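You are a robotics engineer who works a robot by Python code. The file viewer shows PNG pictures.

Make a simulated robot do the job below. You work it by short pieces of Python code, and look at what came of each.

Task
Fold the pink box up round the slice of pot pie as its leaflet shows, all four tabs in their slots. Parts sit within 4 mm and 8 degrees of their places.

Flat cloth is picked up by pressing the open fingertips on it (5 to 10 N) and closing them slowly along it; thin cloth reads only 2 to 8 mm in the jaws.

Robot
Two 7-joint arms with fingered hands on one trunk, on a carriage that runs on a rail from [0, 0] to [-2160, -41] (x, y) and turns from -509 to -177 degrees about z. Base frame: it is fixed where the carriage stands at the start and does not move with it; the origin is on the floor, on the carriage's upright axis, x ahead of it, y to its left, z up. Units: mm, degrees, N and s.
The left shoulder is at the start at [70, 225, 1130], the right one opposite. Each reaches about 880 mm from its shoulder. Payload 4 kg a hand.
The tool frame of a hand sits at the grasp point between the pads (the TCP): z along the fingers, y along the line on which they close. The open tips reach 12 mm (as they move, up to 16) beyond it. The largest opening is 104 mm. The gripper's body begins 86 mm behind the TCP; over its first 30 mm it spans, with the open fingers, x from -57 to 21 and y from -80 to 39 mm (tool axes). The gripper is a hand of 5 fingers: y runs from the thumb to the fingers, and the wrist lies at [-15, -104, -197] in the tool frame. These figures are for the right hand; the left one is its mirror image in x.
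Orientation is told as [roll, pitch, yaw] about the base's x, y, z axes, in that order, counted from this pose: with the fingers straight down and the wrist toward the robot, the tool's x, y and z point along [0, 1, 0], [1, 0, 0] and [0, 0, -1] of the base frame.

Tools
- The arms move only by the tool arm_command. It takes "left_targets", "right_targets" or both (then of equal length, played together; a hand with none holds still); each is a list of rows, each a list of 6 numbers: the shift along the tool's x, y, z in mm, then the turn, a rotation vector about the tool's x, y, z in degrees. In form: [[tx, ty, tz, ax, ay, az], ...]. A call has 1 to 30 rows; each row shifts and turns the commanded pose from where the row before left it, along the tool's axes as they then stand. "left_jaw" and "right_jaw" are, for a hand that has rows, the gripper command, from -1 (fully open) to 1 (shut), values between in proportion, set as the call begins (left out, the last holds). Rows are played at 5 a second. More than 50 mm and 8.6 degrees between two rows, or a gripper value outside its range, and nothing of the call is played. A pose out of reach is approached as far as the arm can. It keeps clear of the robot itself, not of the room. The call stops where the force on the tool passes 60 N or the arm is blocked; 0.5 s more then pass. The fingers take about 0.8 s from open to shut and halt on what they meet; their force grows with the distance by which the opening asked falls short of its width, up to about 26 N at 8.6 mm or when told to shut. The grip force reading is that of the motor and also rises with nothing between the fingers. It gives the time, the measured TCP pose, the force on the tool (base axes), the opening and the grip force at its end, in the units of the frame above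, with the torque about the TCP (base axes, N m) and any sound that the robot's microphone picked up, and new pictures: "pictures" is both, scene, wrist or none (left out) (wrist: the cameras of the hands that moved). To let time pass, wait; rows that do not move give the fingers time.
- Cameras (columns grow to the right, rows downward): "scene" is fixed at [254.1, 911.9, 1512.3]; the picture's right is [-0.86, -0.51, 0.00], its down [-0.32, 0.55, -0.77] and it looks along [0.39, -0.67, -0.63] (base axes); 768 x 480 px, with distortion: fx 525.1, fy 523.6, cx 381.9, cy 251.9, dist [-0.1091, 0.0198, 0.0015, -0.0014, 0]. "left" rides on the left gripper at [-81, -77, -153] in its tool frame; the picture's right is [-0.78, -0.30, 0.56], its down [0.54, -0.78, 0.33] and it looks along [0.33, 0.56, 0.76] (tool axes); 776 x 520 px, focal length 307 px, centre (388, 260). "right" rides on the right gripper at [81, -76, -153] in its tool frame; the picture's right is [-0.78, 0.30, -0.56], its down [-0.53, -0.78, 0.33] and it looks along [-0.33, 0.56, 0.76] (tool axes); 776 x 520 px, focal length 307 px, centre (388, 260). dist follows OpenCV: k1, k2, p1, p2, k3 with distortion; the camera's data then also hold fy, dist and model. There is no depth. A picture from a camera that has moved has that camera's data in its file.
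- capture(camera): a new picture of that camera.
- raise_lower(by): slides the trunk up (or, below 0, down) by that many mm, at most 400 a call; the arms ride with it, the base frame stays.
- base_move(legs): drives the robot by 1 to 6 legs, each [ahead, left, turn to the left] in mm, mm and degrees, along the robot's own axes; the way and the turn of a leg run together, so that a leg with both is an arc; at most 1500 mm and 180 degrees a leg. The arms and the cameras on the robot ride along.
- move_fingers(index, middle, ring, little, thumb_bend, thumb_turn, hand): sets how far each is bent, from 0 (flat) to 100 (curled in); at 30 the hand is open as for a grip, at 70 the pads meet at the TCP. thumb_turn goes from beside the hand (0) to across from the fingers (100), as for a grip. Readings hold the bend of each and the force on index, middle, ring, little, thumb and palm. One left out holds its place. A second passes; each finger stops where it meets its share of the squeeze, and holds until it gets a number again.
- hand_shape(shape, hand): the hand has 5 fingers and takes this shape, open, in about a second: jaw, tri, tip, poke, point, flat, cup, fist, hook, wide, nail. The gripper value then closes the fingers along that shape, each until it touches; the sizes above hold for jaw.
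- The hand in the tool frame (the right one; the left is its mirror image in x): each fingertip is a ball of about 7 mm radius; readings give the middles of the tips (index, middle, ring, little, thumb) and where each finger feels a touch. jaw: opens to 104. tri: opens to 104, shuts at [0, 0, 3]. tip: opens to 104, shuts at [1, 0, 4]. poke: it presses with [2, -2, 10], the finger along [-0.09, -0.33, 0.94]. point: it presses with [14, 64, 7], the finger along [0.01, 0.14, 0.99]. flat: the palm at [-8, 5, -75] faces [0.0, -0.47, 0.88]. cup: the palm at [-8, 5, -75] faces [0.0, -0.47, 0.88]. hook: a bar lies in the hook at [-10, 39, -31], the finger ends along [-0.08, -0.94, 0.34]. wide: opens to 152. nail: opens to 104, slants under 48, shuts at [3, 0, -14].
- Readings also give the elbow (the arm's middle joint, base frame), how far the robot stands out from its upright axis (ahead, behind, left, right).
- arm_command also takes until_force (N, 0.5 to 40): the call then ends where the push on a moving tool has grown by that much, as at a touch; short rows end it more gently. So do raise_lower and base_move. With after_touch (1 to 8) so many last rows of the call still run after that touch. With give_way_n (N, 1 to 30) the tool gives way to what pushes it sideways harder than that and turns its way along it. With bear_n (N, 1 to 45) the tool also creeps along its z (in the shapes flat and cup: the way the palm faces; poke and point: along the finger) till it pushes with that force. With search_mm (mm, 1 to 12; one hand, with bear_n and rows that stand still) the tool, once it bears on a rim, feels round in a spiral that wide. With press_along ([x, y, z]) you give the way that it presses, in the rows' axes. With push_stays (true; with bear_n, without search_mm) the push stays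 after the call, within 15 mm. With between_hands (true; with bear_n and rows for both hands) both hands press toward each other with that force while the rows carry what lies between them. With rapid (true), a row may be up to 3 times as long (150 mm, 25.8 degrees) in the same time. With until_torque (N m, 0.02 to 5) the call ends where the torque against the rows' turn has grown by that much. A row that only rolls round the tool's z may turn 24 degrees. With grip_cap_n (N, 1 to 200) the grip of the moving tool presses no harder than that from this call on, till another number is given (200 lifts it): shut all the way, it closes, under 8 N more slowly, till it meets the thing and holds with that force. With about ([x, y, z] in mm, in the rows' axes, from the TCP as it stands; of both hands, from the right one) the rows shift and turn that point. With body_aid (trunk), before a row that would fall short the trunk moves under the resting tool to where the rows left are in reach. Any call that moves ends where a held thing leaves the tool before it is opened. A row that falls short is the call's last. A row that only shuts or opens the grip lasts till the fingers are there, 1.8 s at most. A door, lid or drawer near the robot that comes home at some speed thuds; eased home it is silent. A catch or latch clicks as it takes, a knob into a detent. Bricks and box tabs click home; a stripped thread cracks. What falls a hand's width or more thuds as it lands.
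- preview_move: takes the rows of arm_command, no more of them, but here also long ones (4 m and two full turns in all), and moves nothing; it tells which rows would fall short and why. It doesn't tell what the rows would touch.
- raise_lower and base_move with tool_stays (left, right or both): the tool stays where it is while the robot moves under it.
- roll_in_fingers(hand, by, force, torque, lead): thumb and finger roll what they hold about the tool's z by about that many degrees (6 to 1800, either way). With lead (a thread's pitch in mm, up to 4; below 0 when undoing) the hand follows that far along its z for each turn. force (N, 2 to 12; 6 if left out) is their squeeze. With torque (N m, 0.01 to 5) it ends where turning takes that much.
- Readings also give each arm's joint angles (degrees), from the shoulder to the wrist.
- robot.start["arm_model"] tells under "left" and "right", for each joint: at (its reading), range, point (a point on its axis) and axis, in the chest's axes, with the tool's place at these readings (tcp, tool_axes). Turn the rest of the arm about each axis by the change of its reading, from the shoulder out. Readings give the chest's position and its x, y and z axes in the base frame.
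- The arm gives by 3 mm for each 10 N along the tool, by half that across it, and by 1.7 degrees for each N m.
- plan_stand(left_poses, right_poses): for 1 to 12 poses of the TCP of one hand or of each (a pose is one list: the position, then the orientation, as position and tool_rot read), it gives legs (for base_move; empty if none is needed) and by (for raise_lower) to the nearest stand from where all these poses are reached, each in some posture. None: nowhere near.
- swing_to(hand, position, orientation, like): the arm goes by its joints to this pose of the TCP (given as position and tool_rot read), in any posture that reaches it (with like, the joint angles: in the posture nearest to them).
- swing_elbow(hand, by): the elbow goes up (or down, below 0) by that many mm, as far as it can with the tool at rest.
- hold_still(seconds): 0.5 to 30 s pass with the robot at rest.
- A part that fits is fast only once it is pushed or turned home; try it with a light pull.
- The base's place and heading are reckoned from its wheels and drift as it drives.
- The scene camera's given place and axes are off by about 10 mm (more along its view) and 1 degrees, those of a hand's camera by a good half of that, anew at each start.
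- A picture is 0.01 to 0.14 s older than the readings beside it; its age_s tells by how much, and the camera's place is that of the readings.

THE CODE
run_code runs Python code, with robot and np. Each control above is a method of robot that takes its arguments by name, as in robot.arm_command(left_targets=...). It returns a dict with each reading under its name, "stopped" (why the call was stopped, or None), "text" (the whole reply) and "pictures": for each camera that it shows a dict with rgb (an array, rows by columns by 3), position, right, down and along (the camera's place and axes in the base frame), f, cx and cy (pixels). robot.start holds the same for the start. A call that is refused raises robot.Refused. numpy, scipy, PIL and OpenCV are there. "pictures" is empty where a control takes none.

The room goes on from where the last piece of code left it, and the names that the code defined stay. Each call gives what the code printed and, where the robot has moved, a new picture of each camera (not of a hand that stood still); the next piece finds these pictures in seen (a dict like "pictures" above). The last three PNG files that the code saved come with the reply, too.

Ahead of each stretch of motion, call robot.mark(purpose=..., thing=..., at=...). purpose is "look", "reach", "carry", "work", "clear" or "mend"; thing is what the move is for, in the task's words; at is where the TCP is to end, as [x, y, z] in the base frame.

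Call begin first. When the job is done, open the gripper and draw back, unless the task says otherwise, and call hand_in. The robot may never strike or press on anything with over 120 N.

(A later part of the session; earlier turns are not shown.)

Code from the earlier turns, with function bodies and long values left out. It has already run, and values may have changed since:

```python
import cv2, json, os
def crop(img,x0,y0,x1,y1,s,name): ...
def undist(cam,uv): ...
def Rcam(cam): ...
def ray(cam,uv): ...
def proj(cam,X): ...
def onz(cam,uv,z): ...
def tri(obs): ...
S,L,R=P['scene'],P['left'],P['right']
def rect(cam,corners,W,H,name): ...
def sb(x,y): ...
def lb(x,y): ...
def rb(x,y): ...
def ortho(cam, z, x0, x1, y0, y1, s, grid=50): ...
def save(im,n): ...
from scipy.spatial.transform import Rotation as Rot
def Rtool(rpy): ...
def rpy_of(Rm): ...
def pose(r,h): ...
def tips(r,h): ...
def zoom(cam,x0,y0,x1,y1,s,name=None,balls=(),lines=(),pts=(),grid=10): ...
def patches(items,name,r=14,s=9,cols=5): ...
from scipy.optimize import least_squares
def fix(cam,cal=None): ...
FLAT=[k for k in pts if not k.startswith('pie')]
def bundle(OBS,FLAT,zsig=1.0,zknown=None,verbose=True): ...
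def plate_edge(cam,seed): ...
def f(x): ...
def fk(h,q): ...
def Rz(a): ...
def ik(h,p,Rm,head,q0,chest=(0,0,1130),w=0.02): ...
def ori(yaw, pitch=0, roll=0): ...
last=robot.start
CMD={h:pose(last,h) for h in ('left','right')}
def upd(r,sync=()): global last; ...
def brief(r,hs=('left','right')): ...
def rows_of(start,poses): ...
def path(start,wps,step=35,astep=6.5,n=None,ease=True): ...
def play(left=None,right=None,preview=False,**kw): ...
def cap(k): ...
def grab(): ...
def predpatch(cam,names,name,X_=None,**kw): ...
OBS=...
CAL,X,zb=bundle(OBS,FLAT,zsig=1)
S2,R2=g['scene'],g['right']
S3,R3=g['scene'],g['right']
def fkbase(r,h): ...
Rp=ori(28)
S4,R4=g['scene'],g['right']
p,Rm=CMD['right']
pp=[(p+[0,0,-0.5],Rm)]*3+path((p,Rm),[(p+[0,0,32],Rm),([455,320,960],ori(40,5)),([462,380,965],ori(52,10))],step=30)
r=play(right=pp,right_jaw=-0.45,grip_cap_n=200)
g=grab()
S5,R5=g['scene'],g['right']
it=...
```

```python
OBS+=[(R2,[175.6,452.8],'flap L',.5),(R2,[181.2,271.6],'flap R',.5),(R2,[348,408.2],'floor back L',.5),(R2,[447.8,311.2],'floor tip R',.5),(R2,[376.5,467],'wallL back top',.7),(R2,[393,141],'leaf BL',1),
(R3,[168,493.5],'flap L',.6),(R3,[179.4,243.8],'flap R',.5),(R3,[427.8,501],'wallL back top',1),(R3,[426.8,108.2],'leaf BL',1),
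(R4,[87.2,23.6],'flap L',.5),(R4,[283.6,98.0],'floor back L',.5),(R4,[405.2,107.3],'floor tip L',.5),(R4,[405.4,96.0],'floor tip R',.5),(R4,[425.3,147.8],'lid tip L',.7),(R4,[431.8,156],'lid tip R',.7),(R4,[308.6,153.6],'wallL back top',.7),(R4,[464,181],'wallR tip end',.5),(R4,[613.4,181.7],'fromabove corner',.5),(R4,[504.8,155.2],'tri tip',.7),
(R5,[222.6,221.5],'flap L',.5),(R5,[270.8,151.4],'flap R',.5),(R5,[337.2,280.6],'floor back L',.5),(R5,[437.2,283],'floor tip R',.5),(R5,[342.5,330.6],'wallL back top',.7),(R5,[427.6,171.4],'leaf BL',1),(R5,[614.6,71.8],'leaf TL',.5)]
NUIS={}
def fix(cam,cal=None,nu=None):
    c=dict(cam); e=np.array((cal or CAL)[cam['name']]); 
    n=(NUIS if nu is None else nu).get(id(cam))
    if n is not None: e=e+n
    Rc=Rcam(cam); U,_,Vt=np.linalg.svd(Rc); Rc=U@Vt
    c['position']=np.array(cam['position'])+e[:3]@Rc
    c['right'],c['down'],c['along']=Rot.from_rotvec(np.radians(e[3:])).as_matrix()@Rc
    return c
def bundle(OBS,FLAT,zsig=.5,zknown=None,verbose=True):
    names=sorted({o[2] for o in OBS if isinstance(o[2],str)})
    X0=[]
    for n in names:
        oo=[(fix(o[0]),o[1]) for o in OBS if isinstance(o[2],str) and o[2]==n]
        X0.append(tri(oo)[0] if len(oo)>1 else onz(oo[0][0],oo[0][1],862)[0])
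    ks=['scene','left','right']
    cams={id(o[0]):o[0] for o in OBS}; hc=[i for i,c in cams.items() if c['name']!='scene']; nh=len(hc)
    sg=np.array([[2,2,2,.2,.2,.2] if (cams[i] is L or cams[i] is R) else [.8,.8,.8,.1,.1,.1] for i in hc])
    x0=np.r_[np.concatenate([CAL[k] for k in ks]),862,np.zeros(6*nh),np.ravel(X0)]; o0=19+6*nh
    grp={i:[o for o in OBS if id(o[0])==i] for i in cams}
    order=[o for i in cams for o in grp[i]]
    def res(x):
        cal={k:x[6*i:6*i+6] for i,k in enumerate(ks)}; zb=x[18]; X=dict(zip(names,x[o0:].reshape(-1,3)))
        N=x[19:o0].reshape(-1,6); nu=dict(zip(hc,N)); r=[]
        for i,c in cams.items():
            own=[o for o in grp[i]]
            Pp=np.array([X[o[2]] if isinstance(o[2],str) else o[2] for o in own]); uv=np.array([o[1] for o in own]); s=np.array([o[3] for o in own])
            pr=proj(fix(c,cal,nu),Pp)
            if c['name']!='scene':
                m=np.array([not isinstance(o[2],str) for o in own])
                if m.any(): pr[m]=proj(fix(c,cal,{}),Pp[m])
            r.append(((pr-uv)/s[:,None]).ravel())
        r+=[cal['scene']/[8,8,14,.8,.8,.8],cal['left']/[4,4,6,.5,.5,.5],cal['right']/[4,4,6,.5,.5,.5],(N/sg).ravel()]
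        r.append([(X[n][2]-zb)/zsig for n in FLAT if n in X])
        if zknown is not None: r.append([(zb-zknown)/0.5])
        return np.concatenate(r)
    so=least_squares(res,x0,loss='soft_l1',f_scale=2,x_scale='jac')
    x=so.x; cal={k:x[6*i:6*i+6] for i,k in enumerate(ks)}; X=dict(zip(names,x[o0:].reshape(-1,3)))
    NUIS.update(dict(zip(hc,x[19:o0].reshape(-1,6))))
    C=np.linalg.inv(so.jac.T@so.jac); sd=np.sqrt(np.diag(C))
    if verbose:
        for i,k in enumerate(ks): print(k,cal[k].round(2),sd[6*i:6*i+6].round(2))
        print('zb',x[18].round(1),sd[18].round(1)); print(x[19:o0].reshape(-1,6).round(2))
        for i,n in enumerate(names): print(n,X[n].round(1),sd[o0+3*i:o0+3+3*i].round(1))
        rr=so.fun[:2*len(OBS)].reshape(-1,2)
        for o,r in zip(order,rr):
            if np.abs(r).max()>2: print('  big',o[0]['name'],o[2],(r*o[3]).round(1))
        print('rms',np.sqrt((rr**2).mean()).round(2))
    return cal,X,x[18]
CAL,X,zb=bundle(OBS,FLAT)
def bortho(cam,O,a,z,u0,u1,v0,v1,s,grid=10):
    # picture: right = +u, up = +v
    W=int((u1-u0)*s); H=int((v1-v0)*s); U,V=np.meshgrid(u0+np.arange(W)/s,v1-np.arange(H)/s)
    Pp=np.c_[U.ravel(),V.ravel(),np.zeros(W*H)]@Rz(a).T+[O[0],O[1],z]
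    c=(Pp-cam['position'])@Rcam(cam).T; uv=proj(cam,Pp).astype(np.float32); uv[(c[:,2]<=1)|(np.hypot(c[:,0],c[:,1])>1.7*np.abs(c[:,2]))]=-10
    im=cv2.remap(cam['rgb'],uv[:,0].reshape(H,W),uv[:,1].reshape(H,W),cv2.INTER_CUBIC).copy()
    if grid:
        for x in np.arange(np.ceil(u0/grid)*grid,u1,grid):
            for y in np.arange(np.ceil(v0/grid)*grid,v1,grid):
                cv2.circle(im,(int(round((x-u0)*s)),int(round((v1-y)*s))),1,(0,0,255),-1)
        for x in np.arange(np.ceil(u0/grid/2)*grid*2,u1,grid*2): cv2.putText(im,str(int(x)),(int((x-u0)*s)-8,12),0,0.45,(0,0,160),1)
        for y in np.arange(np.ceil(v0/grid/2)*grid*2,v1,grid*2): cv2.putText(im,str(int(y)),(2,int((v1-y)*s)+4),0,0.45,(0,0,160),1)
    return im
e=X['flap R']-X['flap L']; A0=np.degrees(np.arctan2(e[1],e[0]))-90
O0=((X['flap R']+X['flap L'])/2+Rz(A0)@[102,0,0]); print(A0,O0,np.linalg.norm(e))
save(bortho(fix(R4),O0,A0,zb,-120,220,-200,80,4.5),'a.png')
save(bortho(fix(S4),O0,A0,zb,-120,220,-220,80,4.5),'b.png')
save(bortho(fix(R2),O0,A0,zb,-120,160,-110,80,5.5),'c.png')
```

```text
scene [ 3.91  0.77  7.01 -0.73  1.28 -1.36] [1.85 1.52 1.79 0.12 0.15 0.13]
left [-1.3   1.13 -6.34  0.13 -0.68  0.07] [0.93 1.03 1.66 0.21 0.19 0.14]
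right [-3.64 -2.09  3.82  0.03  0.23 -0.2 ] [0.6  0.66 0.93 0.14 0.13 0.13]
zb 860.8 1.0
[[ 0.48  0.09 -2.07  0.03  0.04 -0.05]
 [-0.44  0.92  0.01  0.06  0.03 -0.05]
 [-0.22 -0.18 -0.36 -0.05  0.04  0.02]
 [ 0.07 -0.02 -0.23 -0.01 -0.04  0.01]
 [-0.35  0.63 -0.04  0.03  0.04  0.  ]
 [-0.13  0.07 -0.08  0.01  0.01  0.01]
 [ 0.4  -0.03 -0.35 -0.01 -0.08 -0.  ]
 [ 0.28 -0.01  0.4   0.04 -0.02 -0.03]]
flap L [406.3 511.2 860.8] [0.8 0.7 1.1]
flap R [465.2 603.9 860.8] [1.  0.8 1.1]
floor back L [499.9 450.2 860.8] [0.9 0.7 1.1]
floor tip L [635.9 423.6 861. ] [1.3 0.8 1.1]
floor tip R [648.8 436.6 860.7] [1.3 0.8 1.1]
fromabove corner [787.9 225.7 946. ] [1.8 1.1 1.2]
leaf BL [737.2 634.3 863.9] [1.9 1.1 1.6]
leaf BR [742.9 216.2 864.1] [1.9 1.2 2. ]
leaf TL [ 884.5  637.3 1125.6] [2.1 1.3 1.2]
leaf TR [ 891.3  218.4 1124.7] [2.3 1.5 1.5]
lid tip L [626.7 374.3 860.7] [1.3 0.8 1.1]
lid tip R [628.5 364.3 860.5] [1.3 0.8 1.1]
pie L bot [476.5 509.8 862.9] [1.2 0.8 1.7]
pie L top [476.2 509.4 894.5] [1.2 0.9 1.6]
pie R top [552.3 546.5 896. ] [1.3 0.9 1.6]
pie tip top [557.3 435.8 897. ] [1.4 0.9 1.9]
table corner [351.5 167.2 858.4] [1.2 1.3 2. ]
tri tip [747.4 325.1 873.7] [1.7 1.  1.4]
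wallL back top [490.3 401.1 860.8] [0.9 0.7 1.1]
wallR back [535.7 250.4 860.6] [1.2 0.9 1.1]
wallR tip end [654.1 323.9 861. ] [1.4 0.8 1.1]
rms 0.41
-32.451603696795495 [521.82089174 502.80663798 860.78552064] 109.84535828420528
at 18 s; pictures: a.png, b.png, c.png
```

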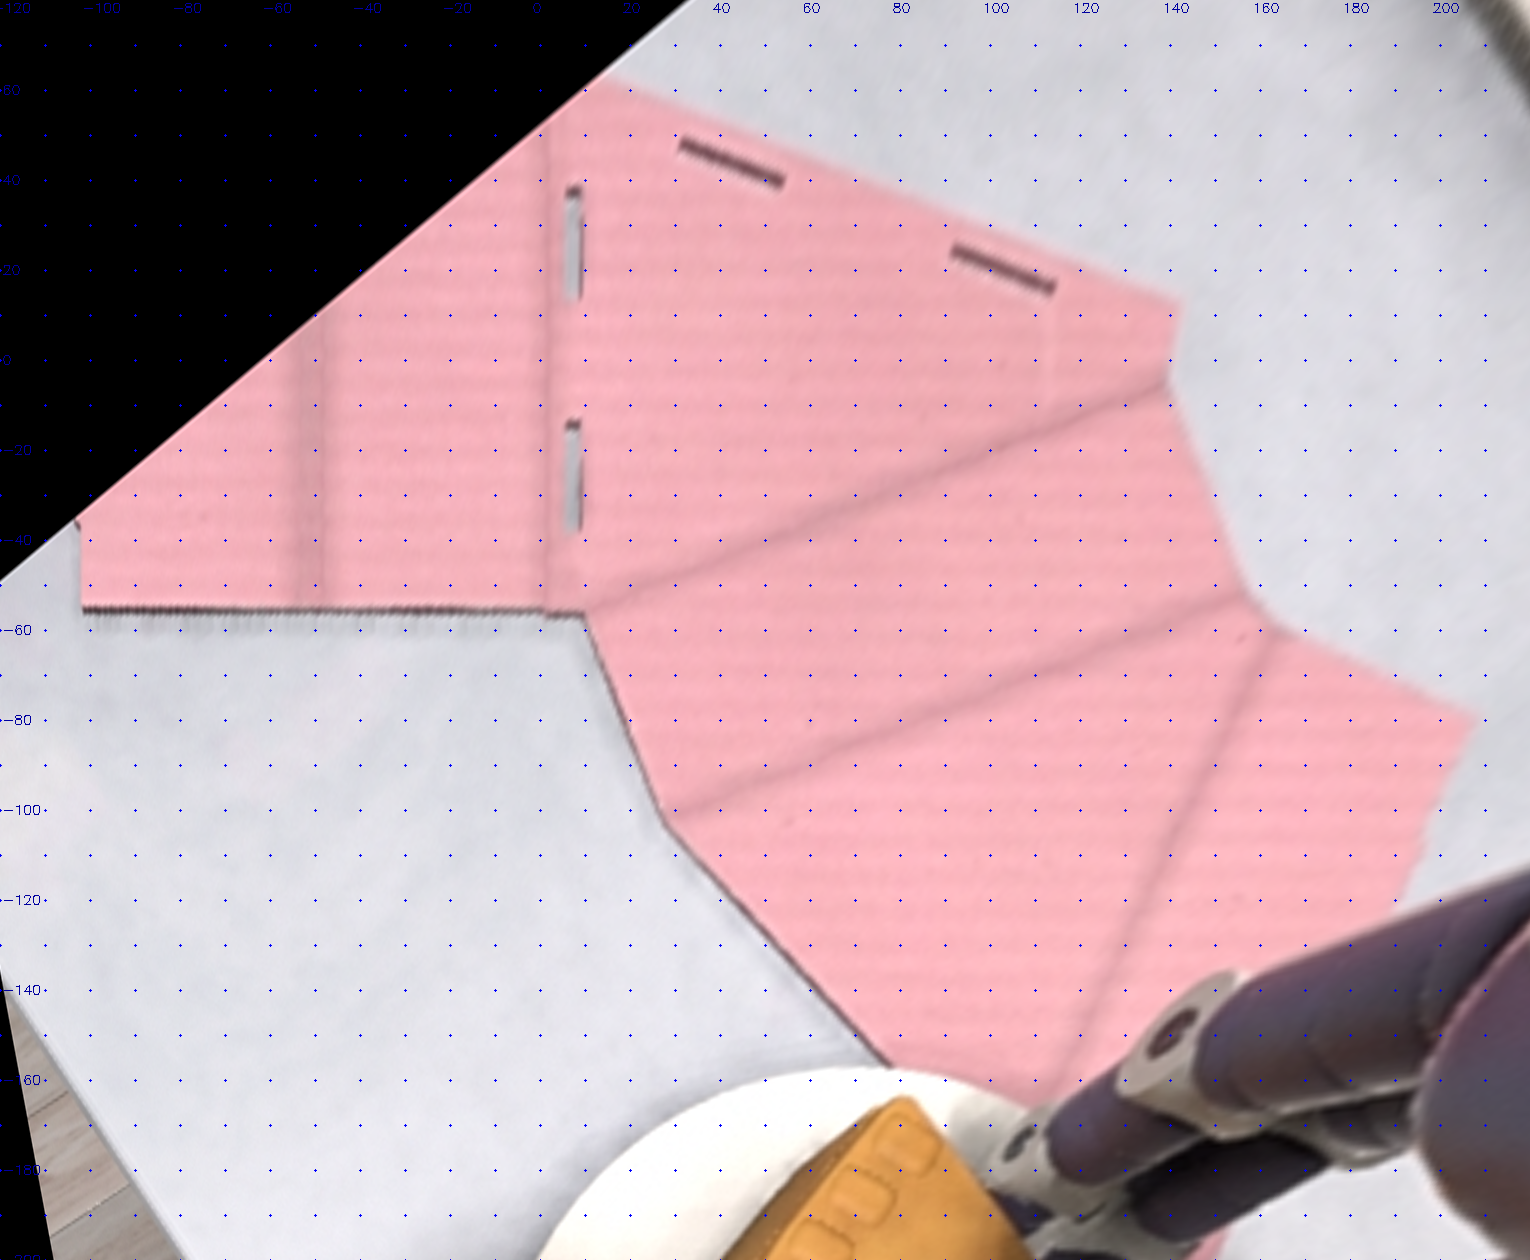

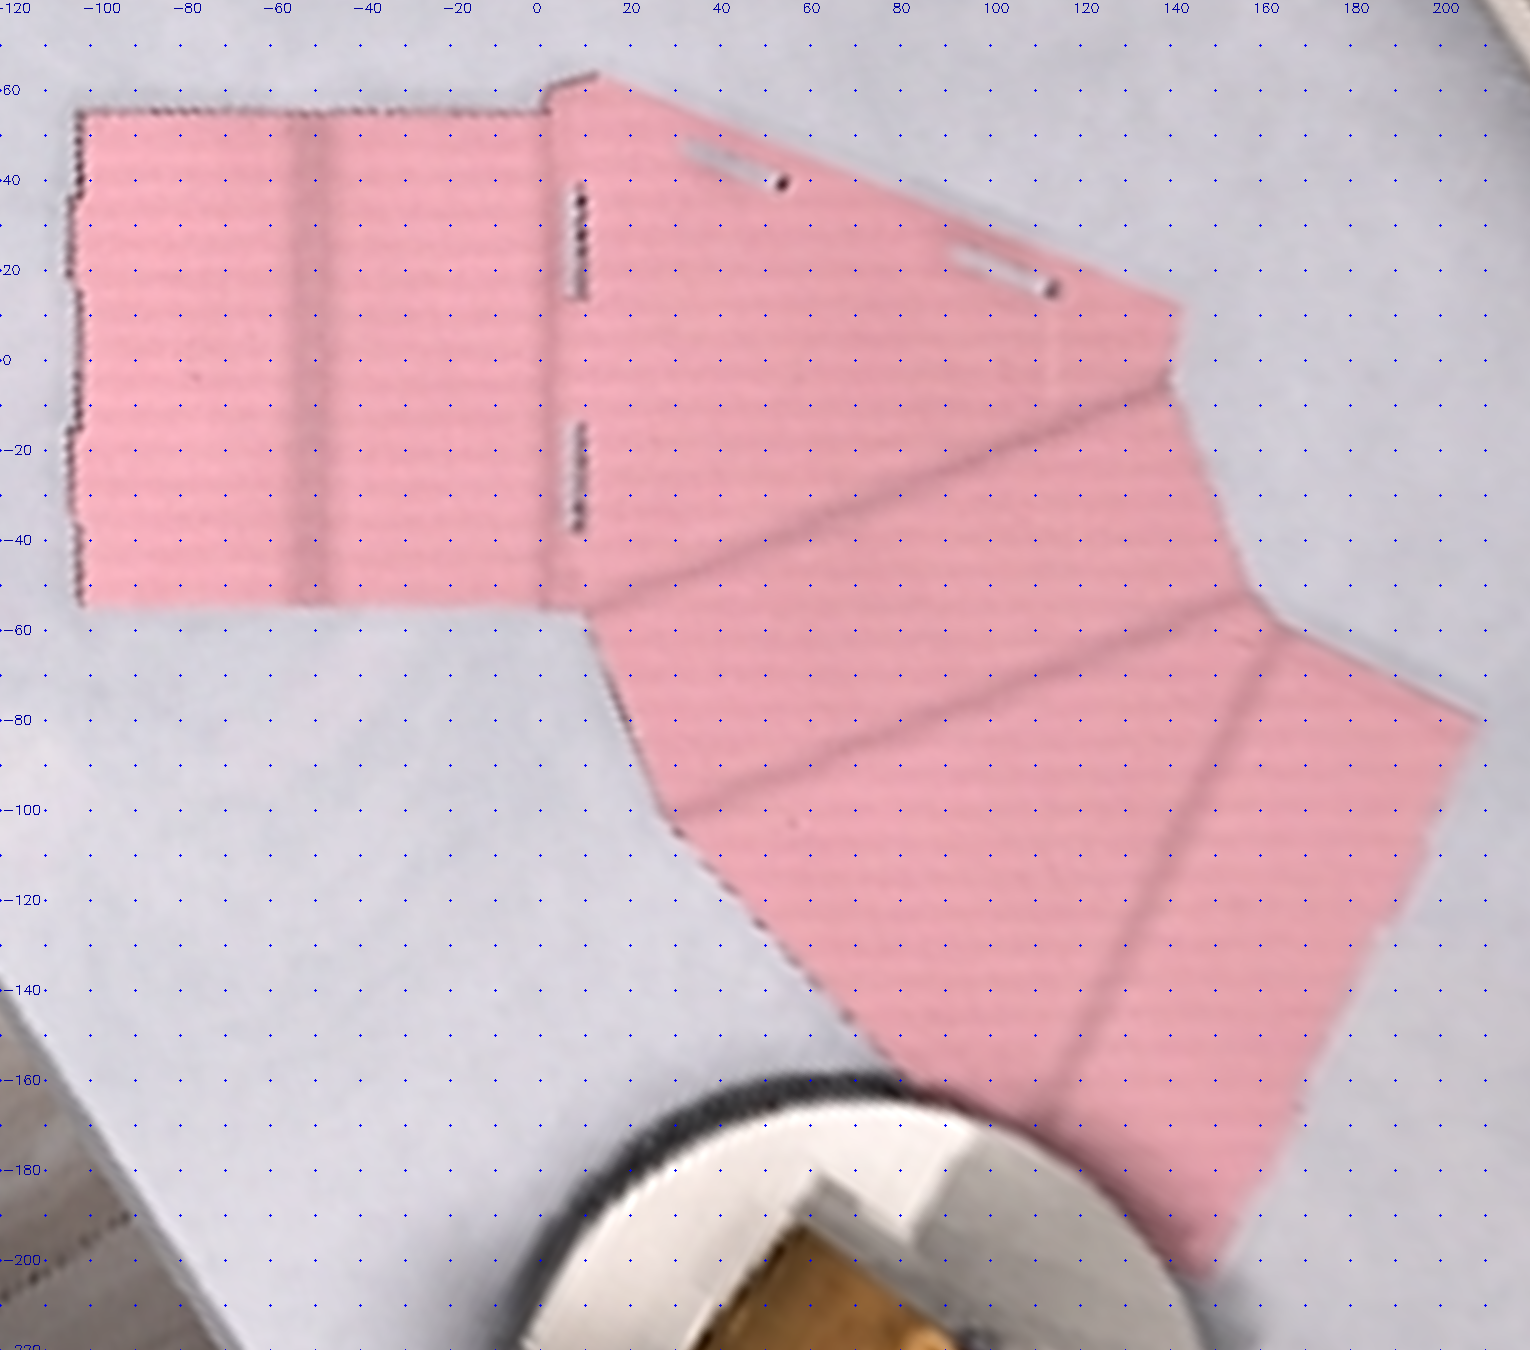

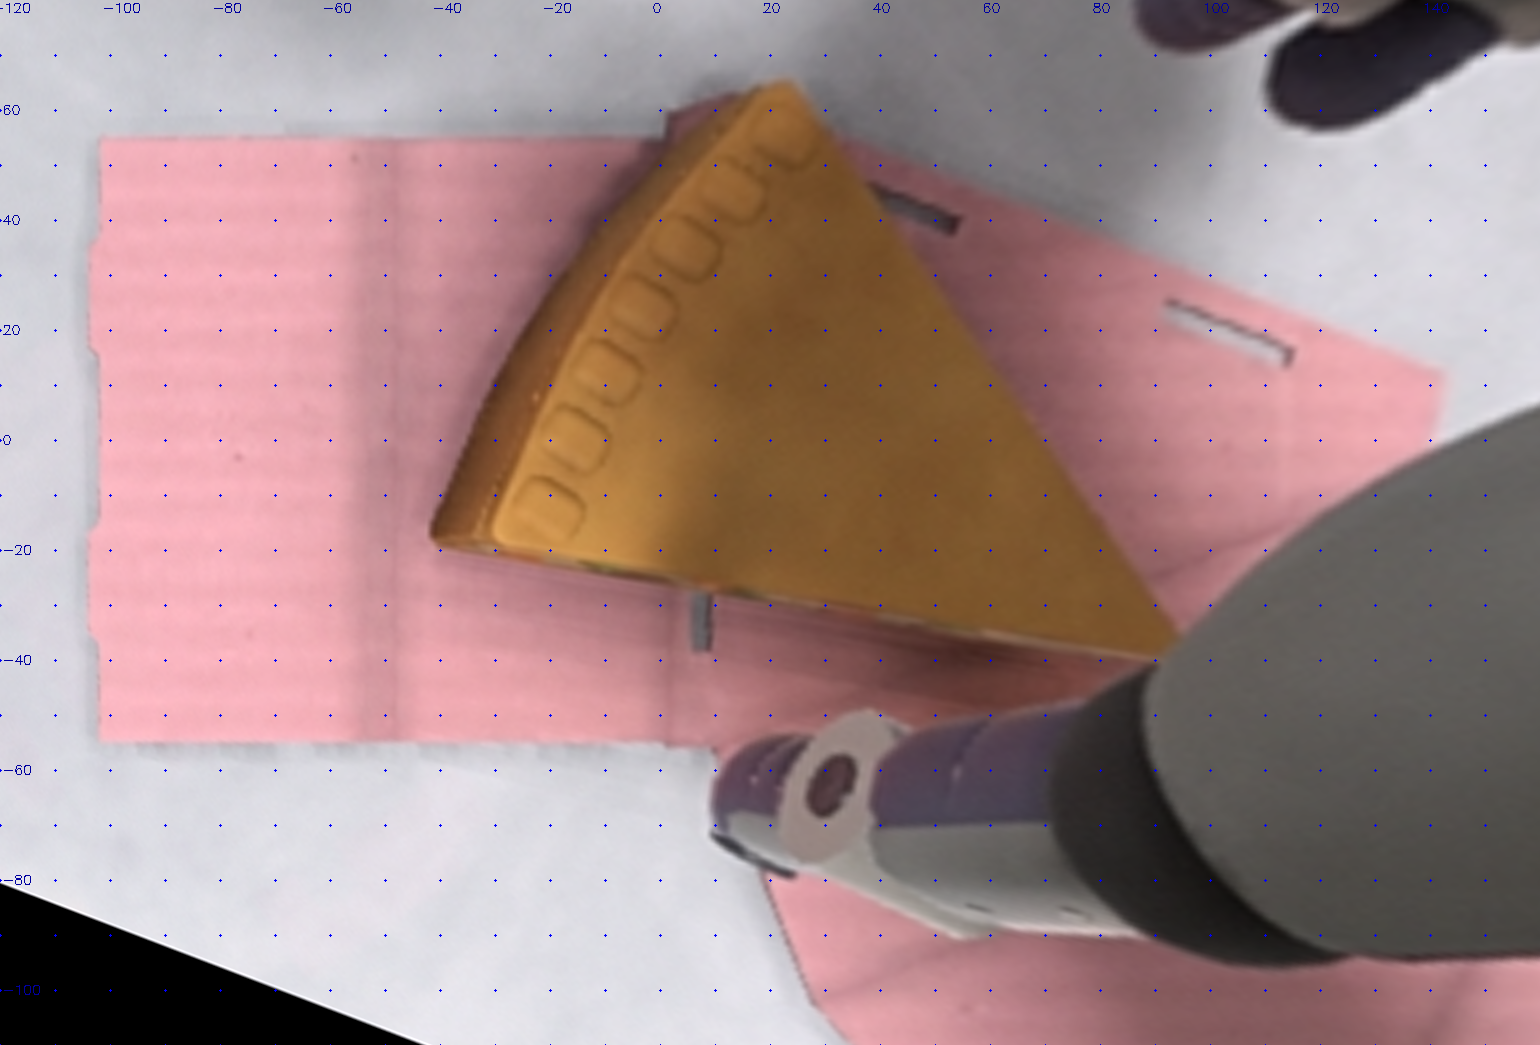

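```python
A=A0; O=O0+Rz(A0)@[1.5,0,0]; O[2]=zb
def B(u,v,w=0): return O+Rz(A)@np.array([u,v,w],float)
def toB(P): return (np.asarray(P)-O)@Rz(A)
robot.mark(purpose='reach',thing='pink box: back wall',at=B(-20,-90,20).round().tolist())
r=upd(robot.hand_shape(shape='point',hand='right')); print(r['right_fingertips'],r['right_bend'])
r=upd(robot.hand_shape(shape='nail',hand='left')); print(r['left_fingertips'],r['left_bend'],r['left_grip_width'])
tipR=np.array(r['right_fingertips'][0])
RH=ori(68,12)
pR=B(-20,-30,7+25)-RH@tipR
RL=ori(A,20); pL=B(-112,3,45)
print(pR,pL)
CMD['left']=pose(last,'left'); CMD['right']=pose(last,'right')
lp=path(CMD['left'],[([200,640,1090],ori(5,8)),([370,595,970],ori(-26,18)),(pL,RL)],step=42,astep=7.5)
rp=path(CMD['right'],[(pR+[0,-8,30],RH),(pR,RH)],n=len(lp)//2)
print(len(lp)); _=play(left=lp,right=rp,preview=True)
```

```text
[[13.3, 67.0, -3.2], [-9.8, -7.6, -51.8], [-24.4, -10.6, -56.9], [-37.7, -11.2, -61.8], [18.8, 32.4, -27.1]] [26.0, 96.0, 96.0, 97.0, 99.0, 59.0]
[[0.0, 58.0, 2.5], [8.1, -3.4, -46.1], [25.1, -6.9, -52.1], [37.0, -9.2, -55.9], [0.1, -58.5, 1.8]] [31.0, 92.0, 93.0, 93.0, 30.0, 97.0] 103.5
[480.45957902 425.887713   879.97515542] [430.1857816  564.63103924 905.76786549]
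15
left hand would fall short: row 12, 13, 14, 15 (row 12: joint 1, 5 at its end (1 is at the shoulder); short by 12.0 mm and 2.0 degrees; another posture of the arm reaches the last pose; with body_aid the robot looks for a place from which the rows are in reach)
left fingertips at the last pose, as now bent (base frame): [[478.0, 536.0, 923.0], [420.0, 583.0, 948.0], [424.0, 600.0, 952.0], [428.0, 612.0, 955.0], [385.0, 595.0, 884.0]]
right fingertips at the last pose, as now bent (base frame): [[491.0, 488.0, 894.0], [483.0, 406.0, 936.0], [496.0, 396.0, 940.0], [507.0, 391.0, 944.0], [474.0, 456.0, 914.0]]
at 21 s; pictures: scene, right
```

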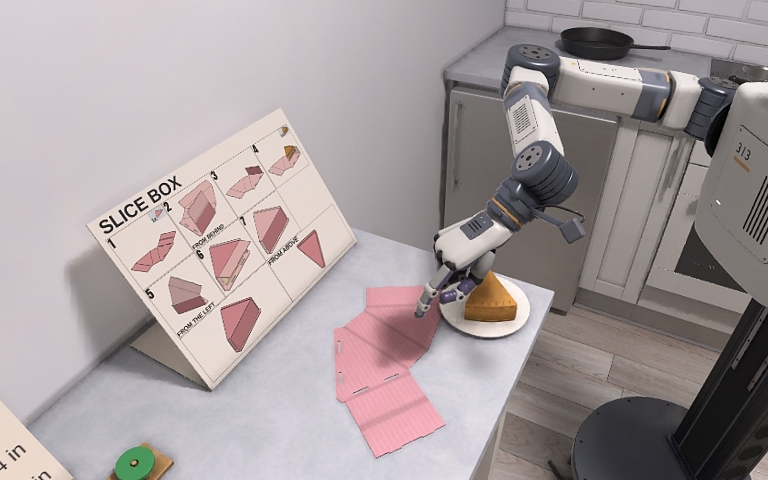

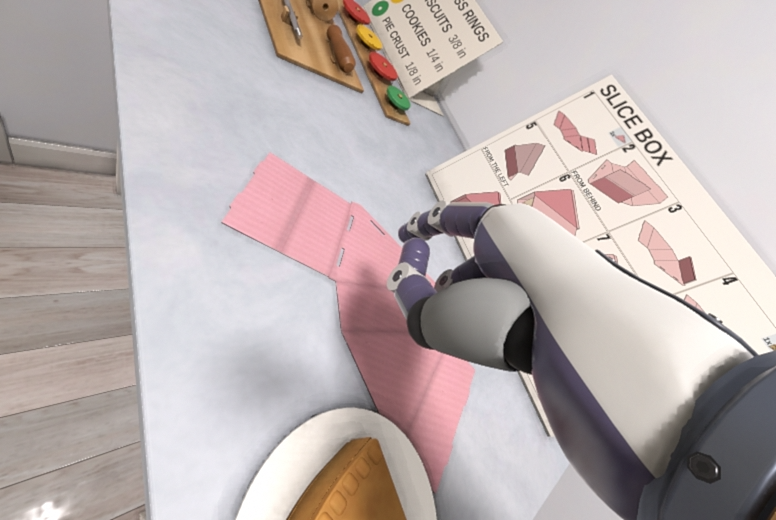

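```python
p1=B(-125,8,105); R1_=ori(A,18)
for q0 in ([48,19,0,59,73,-88,-69],[50,50,-30,70,60,-95,-40],[40,50,10,70,90,-95,-40]):
    q,e,el=ik('left',p1,R1_,35.6,np.array(q0,float)); print(q.round(0),e.round(1),el.round())
q,e,el=ik('left',p1,R1_,35.6,np.array([55,28,-15,65,65,-92,-50.]))
print(q.round())
robot.mark(purpose='reach',thing='pink box: back flap',at=B(-112,3,8).round().tolist())
r=upd(robot.swing_to(hand='left',position=p1.round(1).tolist(),orientation=rpy_of(R1_).round(2).tolist(),like=q.round(1).tolist()),sync=('left',)); brief(r); print(r['left_elbow'])
```

```text
[ 57.  20.  -4.  63.  69. -96. -56.] 0.0 [ 86. 481. 974.]
[ 59.  28. -18.  63.  82. -88. -54.] 0.0 [ 57. 505. 989.]
[ 58.  25. -13.  63.  77. -91. -55.] 0.0 [ 67. 496. 982.]
[ 58.  23. -10.  63.  74. -93. -55.]
t 23.4 stopped: None
left [422.5, 575.1, 964.8] [-0.1, -18.2, -32.4] F [1.0, 0.6, 0.4] w 104.1 ff [0.0, 0.1, 0.0, 0.0, 0.0, 0.0] q [57.9, 23.3, -9.8, 63.2, 74.7, -92.6, -55.3]
right [460.9, 379.0, 964.9] [-0.2, -9.8, 51.9] F [-0.7, 0.3, 0.1] w 96.2 ff [0.0, 0.1, 0.0, 0.1, 0.0, 0.1] q [96.7, 20.1, -95.9, 100.7, -129.5, 68.1, -105.2]
[75.4, 490.8, 979.4]
at 23 s; pictures: scene, left
```

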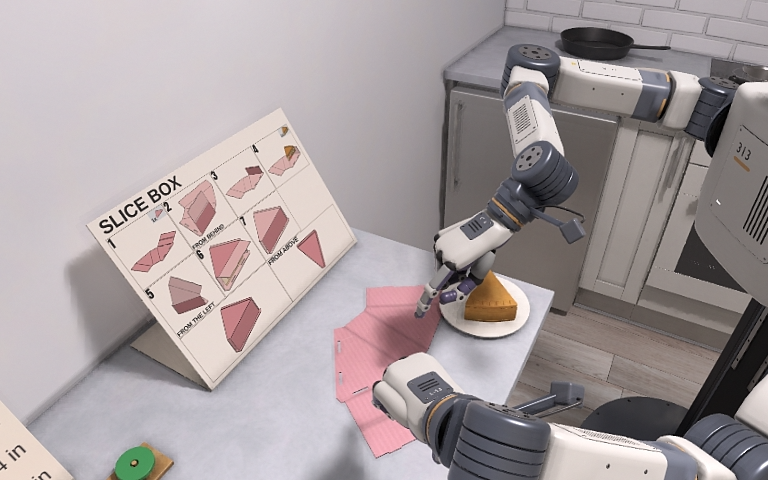

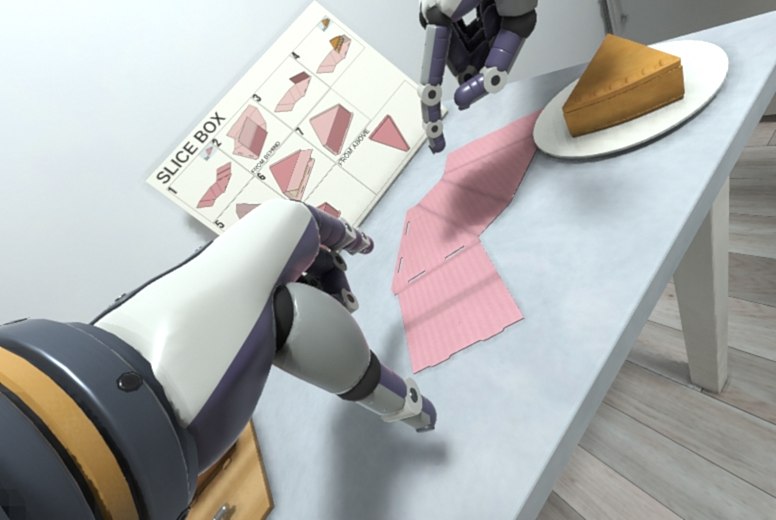

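```python
g=grab(); S6,L6=g['scene'],g['left']; st6=last
it=predpatch(L6,['flap L','flap R','floor back L','floor tip R','floor tip L','wallR tip end','leaf TL','leaf TR','tri tip','fromabove corner'],'a.png',cols=5)
CMD['left']=pose(last,'left'); CMD['right']=pose(last,'right')
pR=B(-20,-30,7+12)-RH@tipR
rp=path(CMD['right'],[(pR+[0,-6,35],RH),(pR,RH)],n=8)
lp=path(CMD['left'],[(B(-112,3,28),RL)],n=8)
_=play(left=lp,right=rp,preview=True)
r=play(left=lp,right=rp,left_jaw=0.5); brief(r); print(r['left_fingertips']); print(toB(tips(r,'left')).round(1),toB(tips(r,'right')).round(1))
```

```text
every row is in reach
left fingertips at the last pose, as now bent (base frame): [[476.0, 536.0, 907.0], [419.0, 583.0, 933.0], [422.0, 600.0, 939.0], [424.0, 612.0, 945.0], [383.0, 596.0, 867.0]]
right fingertips at the last pose, as now bent (base frame): [[492.0, 488.0, 881.0], [483.0, 406.0, 923.0], [496.0, 396.0, 927.0], [508.0, 391.0, 931.0], [475.0, 456.0, 901.0]]
t 25.5 stopped: None
left [430.8, 565.1, 889.0] [0.2, -19.7, -32.6] F [0.0, 0.0, -0.1] w 26.2 ff [0.0, 0.1, 0.1, 0.0, 0.1, 0.0] q [50.2, 21.5, -9.2, 62.1, 74.5, -86.3, -62.1]
right [482.7, 424.6, 866.8] [0.2, -12.2, 67.8] F [0.3, 0.3, 0.2] w 96.2 ff [0.0, 0.0, 0.1, 0.1, 0.0, 0.0] q [86.0, 18.2, -99.9, 87.2, -134.5, 44.1, -121.0]
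  | left joints allow a turn about the tool's z of: [40.0, -210.0]
  | right joints allow a turn about the tool's z of: [120.0, -20.0]
[[-2.4, 20.1, -13.9], [9.4, -4.8, -47.2], [25.5, -6.7, -54.9], [37.6, -8.2, -62.5], [-1.6, -21.3, -15.2]]
[[ -97.5    1.2   48.1]
 [-132.2   13.    71.1]
 [-136.5   29.1   77.7]
 [-140.5   41.2   84.4]
 [-136.9    2.1   35.4]] [[ -17.2  -29.9   19.1]
 [  20.  -104.1   61. ]
 [  35.7 -105.6   65.4]
 [  48.6 -103.8   69.7]
 [ -14.7  -66.2   39.7]]
at 26 s; pictures: scene, right, left, a.png
```

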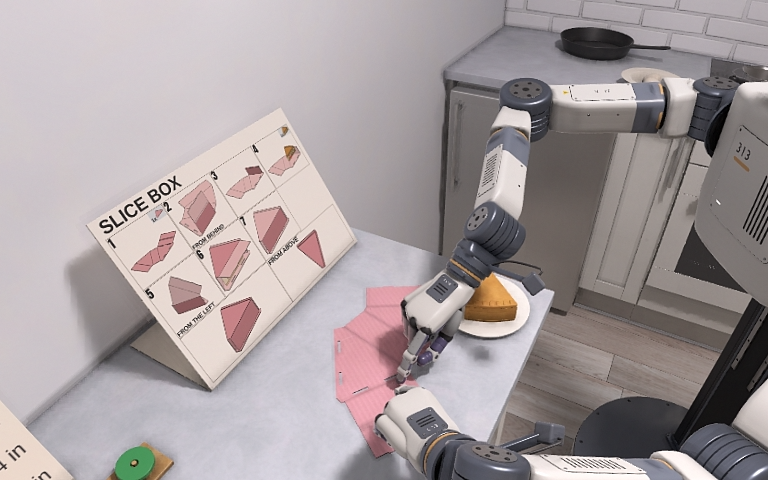

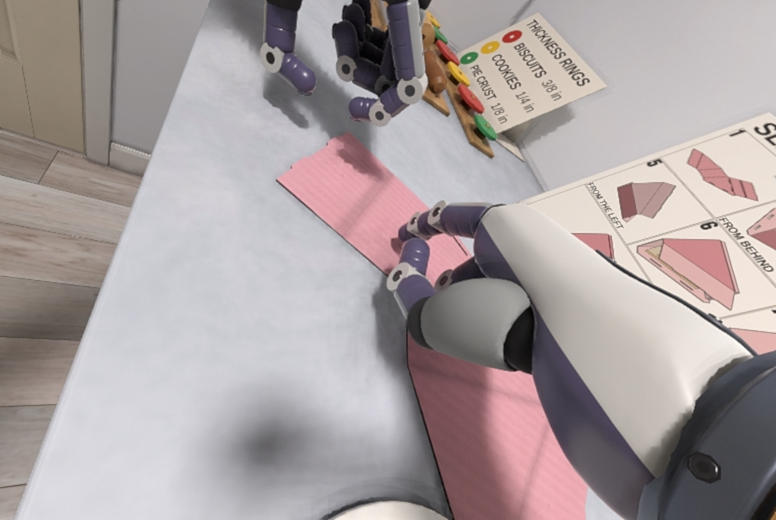

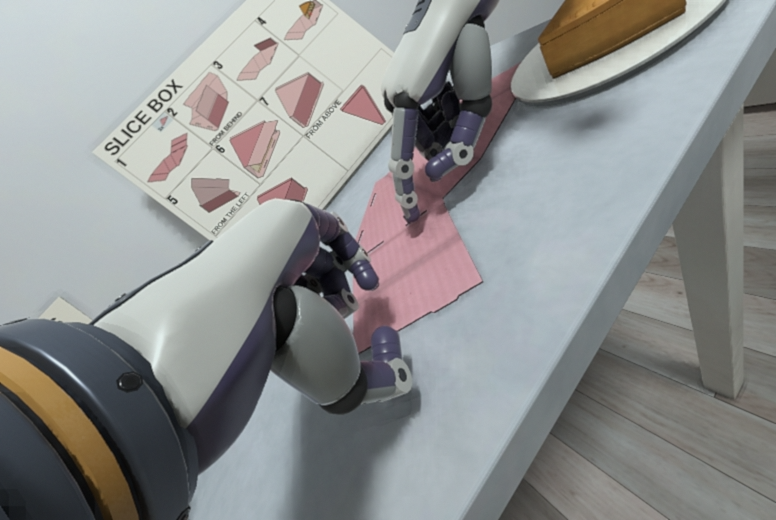

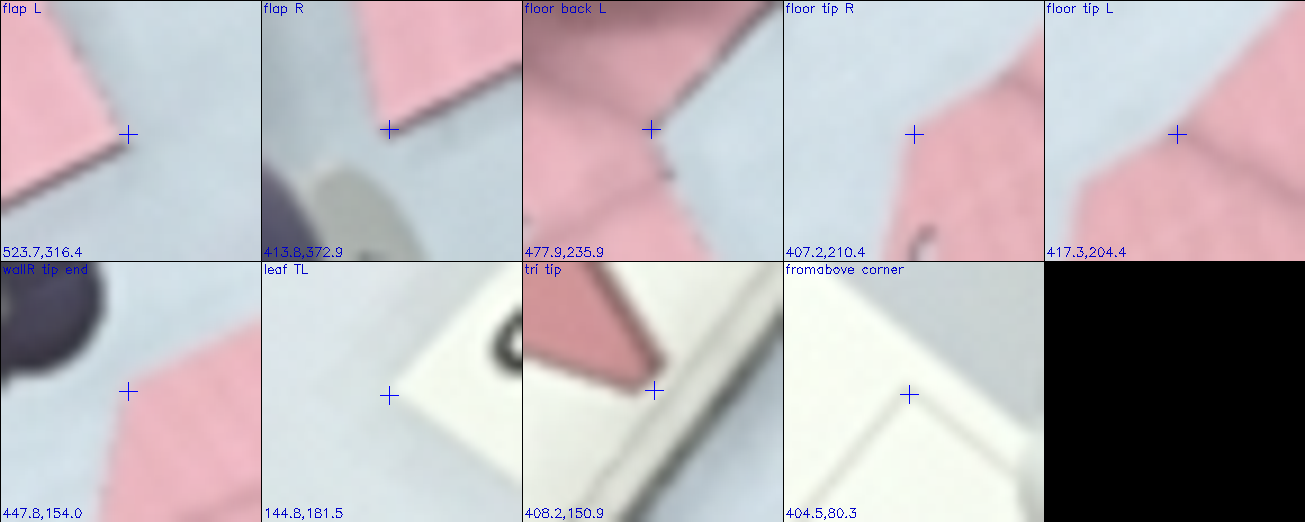

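```python
g=grab(); S7,L7,R7=g['scene'],g['left'],g['right']; st7=last
bl=[(x,7) for x in tips(last,'left')[[0,4]]]
zoom(fix(R7),240,10,440,150,7,'a.png',balls=bl)
zoom(fix(L7),320,230,450,420,6,'b.png',balls=bl)
```

```text
at 26 s; pictures: a.png, b.png
```

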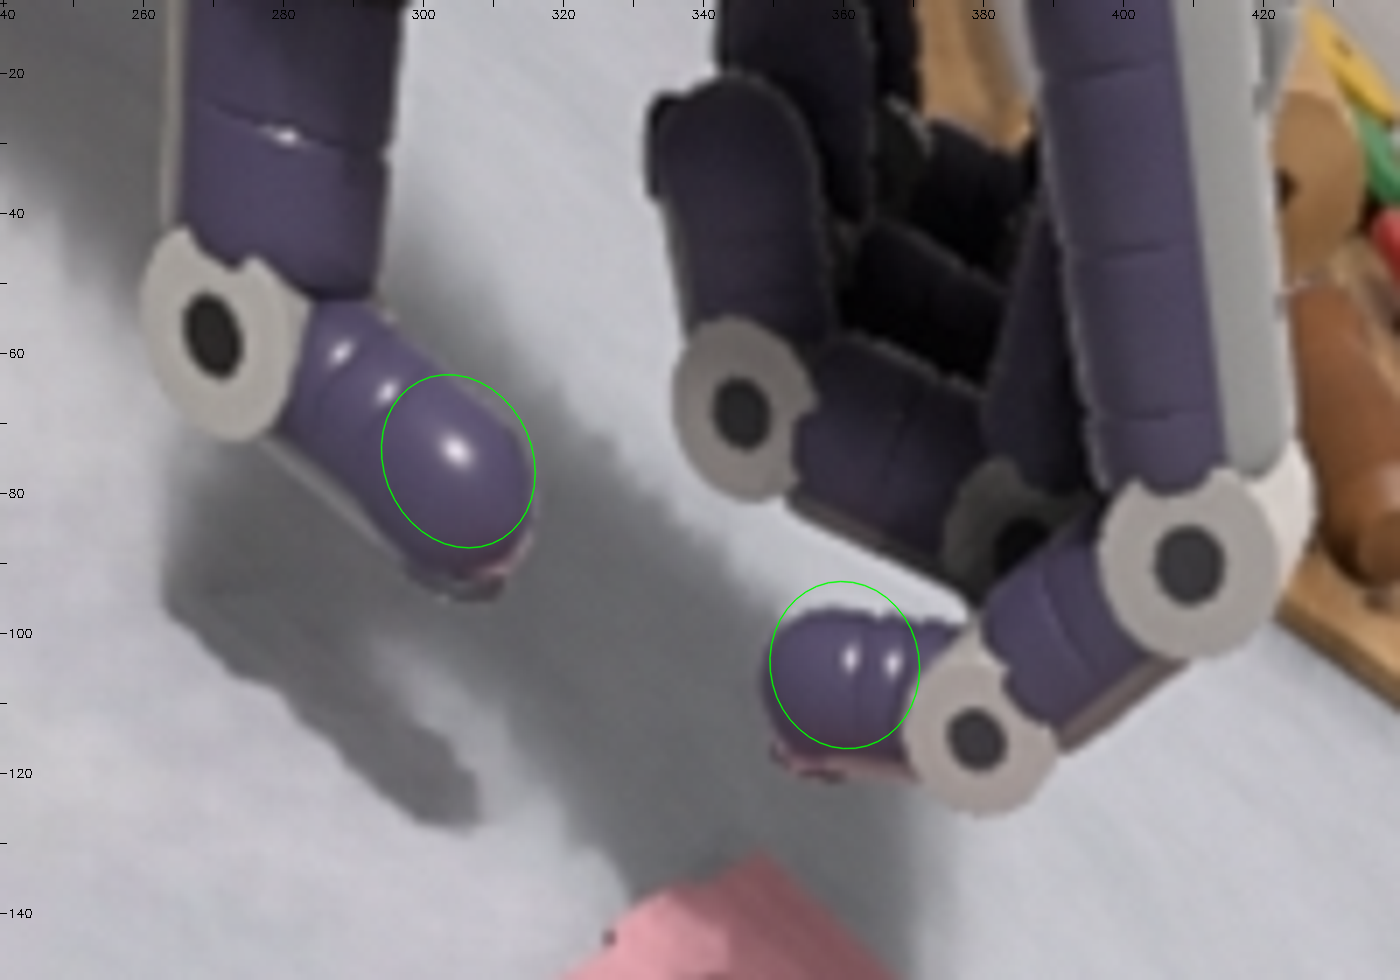

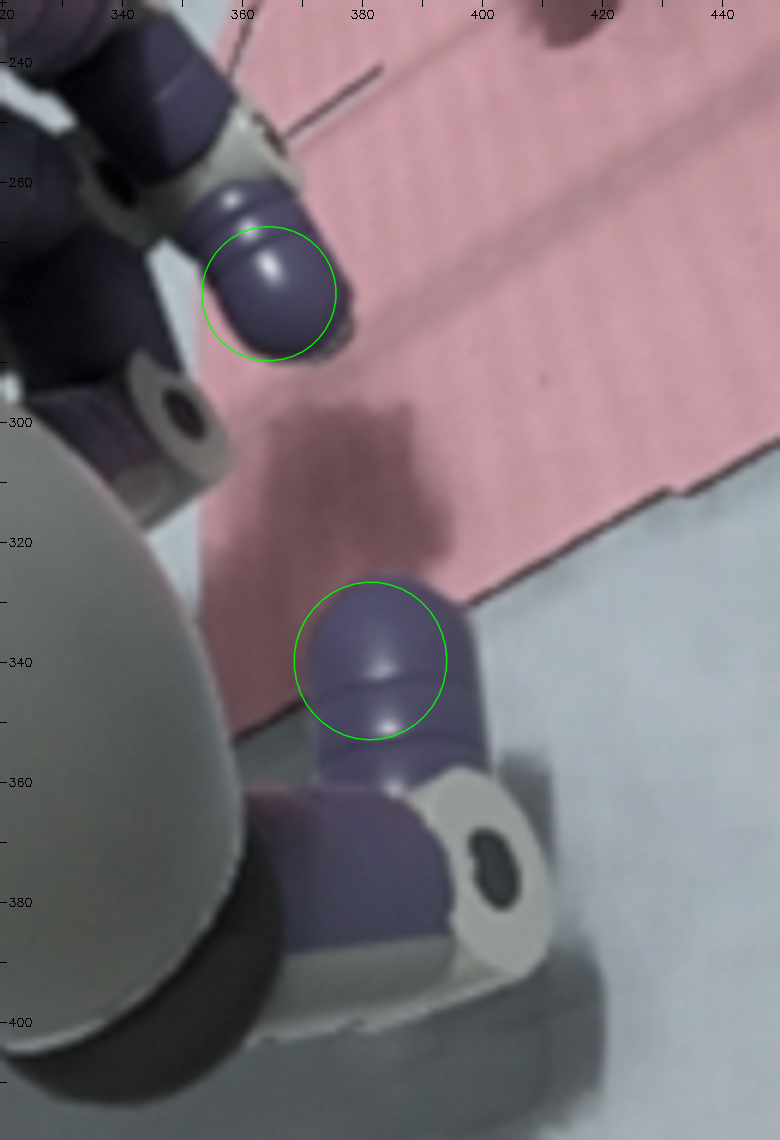

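```python
pl,Rl=pose(last,'left')
for n,a,b in (('thumb IP',[402,374.5],[270,57.5]),('index DIP',[364.5,252],[379,115]),('thumb ball',[383.5,339],[305,78]),('index ball',[366.5,279],[358.5,107])):
    Xx,e=tri([(fix(L7),a),(fix(R7),b)]); print(n,toB(Xx).round(1),((Xx-pl)@Rl).round(1),e)
def onplane(cam,uv,P0,n):
    d=ray(cam,uv); t=((np.asarray(P0)-cam['position'])@n)/(d@n); return cam['position']+d*t[:,None]
for n,uv,x in (('thumb nail',[[309,93.5],[299,93],[278,75]],1),('index nail',[[350.5,118],[360,120.5]],1)):
    Q=onplane(fix(R7),uv,pl+Rl@[x-4,0,0],Rl[:,0]); print(n,toB(Q).round(1),((Q-pl)@Rl).round(1))
```

```text
thumb IP [-158.8   -4.4   30.4] [ -8.1 -43.6 -17.9] [[-0.7, -0.3], [-0.5, 0.2]]
index DIP [-83.1  -5.8  55. ] [ -9.4  36.  -15.6] [[0.1, 0.1], [0.1, -0.1]]
thumb ball [-136.2    1.6   34.2] [ -2.2 -21.  -13.9] [[-0.3, -0.1], [-0.2, 0.1]]
index ball [-97.4   0.6  46.6] [ -3.1  19.7 -12.4] [[0.2, 0.1], [0.2, -0.1]]
thumb nail [[-129.     0.7   28.6]
 [-135.     0.8   23.7]
 [-152.2    0.8   22.7]] [[ -3.  -16.1  -6.2]
 [ -3.  -23.4  -3.6]
 [ -3.  -40.   -8.4]]
index nail [[-97.9   0.7  36.8]
 [-91.8   0.7  40.3]] [[-3.  16.  -3.4]
 [-3.  22.8 -4.7]]
at 26 s; pictures: none, as the robot has not moved
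```

```python
print(last['left_bend'])
r=upd(robot.move_fingers(index=88,hand='left')); print(r['left_fingertips'],r['left_bend'])
NL=np.array([-1.8,-16,-6.0])
CMD['left']=pose(last,'left'); CMD['right']=pose(last,'right')
if np.linalg.norm(np.array(r['left_fingertips'][4])-[-1.6,-21.3,-15.2])<2:
    RL=ori(A,0)
    lp=path(CMD['left'],[(B(-113,0,7)-RL@NL,RL)],n=6)
    rp=path(CMD['right'],[(B(-21,-31,7+3)-RH@tipR,RH)],n=6)
    _=play(left=lp,right=rp,preview=True)
    r=play(left=lp,right=rp); brief(r); print(toB(tips(r,'left')).round(1),toB(tips(r,'right')).round(1))
```

```text
[71.0, 93.0, 95.0, 96.0, 50.0, 100.0]
[[-4.6, -9.0, -26.7], [8.6, -2.7, -46.8], [25.5, -6.7, -54.9], [37.1, -8.0, -60.7], [-1.6, -21.3, -15.2]] [84.0, 93.0, 95.0, 96.0, 50.0, 100.0]
every row is in reach
left fingertips at the last pose, as now bent (base frame): [[431.0, 556.0, 889.0], [443.0, 565.0, 909.0], [449.0, 581.0, 917.0], [454.0, 591.0, 923.0], [422.0, 565.0, 877.0]]
right fingertips at the last pose, as now bent (base frame): [[489.0, 490.0, 869.0], [481.0, 408.0, 912.0], [493.0, 398.0, 917.0], [505.0, 393.0, 920.0], [472.0, 458.0, 890.0]]
t 28.5 stopped: None
left [441.7, 555.8, 861.1] [0.0, -0.1, -32.4] F [-0.1, -0.4, -0.1] w 4.1 ff [0.0, 0.0, 0.0, 0.0, 0.1, 0.1] q [56.9, 18.9, -21.4, 58.2, 61.7, -89.4, -55.1]
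right [479.8, 428.7, 856.2] [-0.2, -12.0, 68.3] F [0.0, -0.8, 0.4] w 96.2 ff [0.0, 0.0, 0.0, 0.1, 0.0, 0.0] q [85.1, 17.2, -100.4, 85.9, -135.2, 43.4, -121.3]
  | left joints allow a turn about the tool's z of: [30.0, -180.0]
  | right joints allow a turn about the tool's z of: [120.0, -20.0]
[[-1.149e+02 -3.300e+00  3.420e+01]
 [-1.003e+02  1.030e+01  4.710e+01]
 [-1.044e+02  2.720e+01  5.520e+01]
 [-1.057e+02  3.880e+01  6.100e+01]
 [-1.189e+02  1.000e-01  1.550e+01]] [[ -22.4  -28.1    8.2]
 [  15.1 -102.    50.5]
 [  30.8 -103.4   55.1]
 [  43.6 -101.5   59.4]
 [ -19.8  -64.4   28.9]]
at 29 s; pictures: scene, right, left
```

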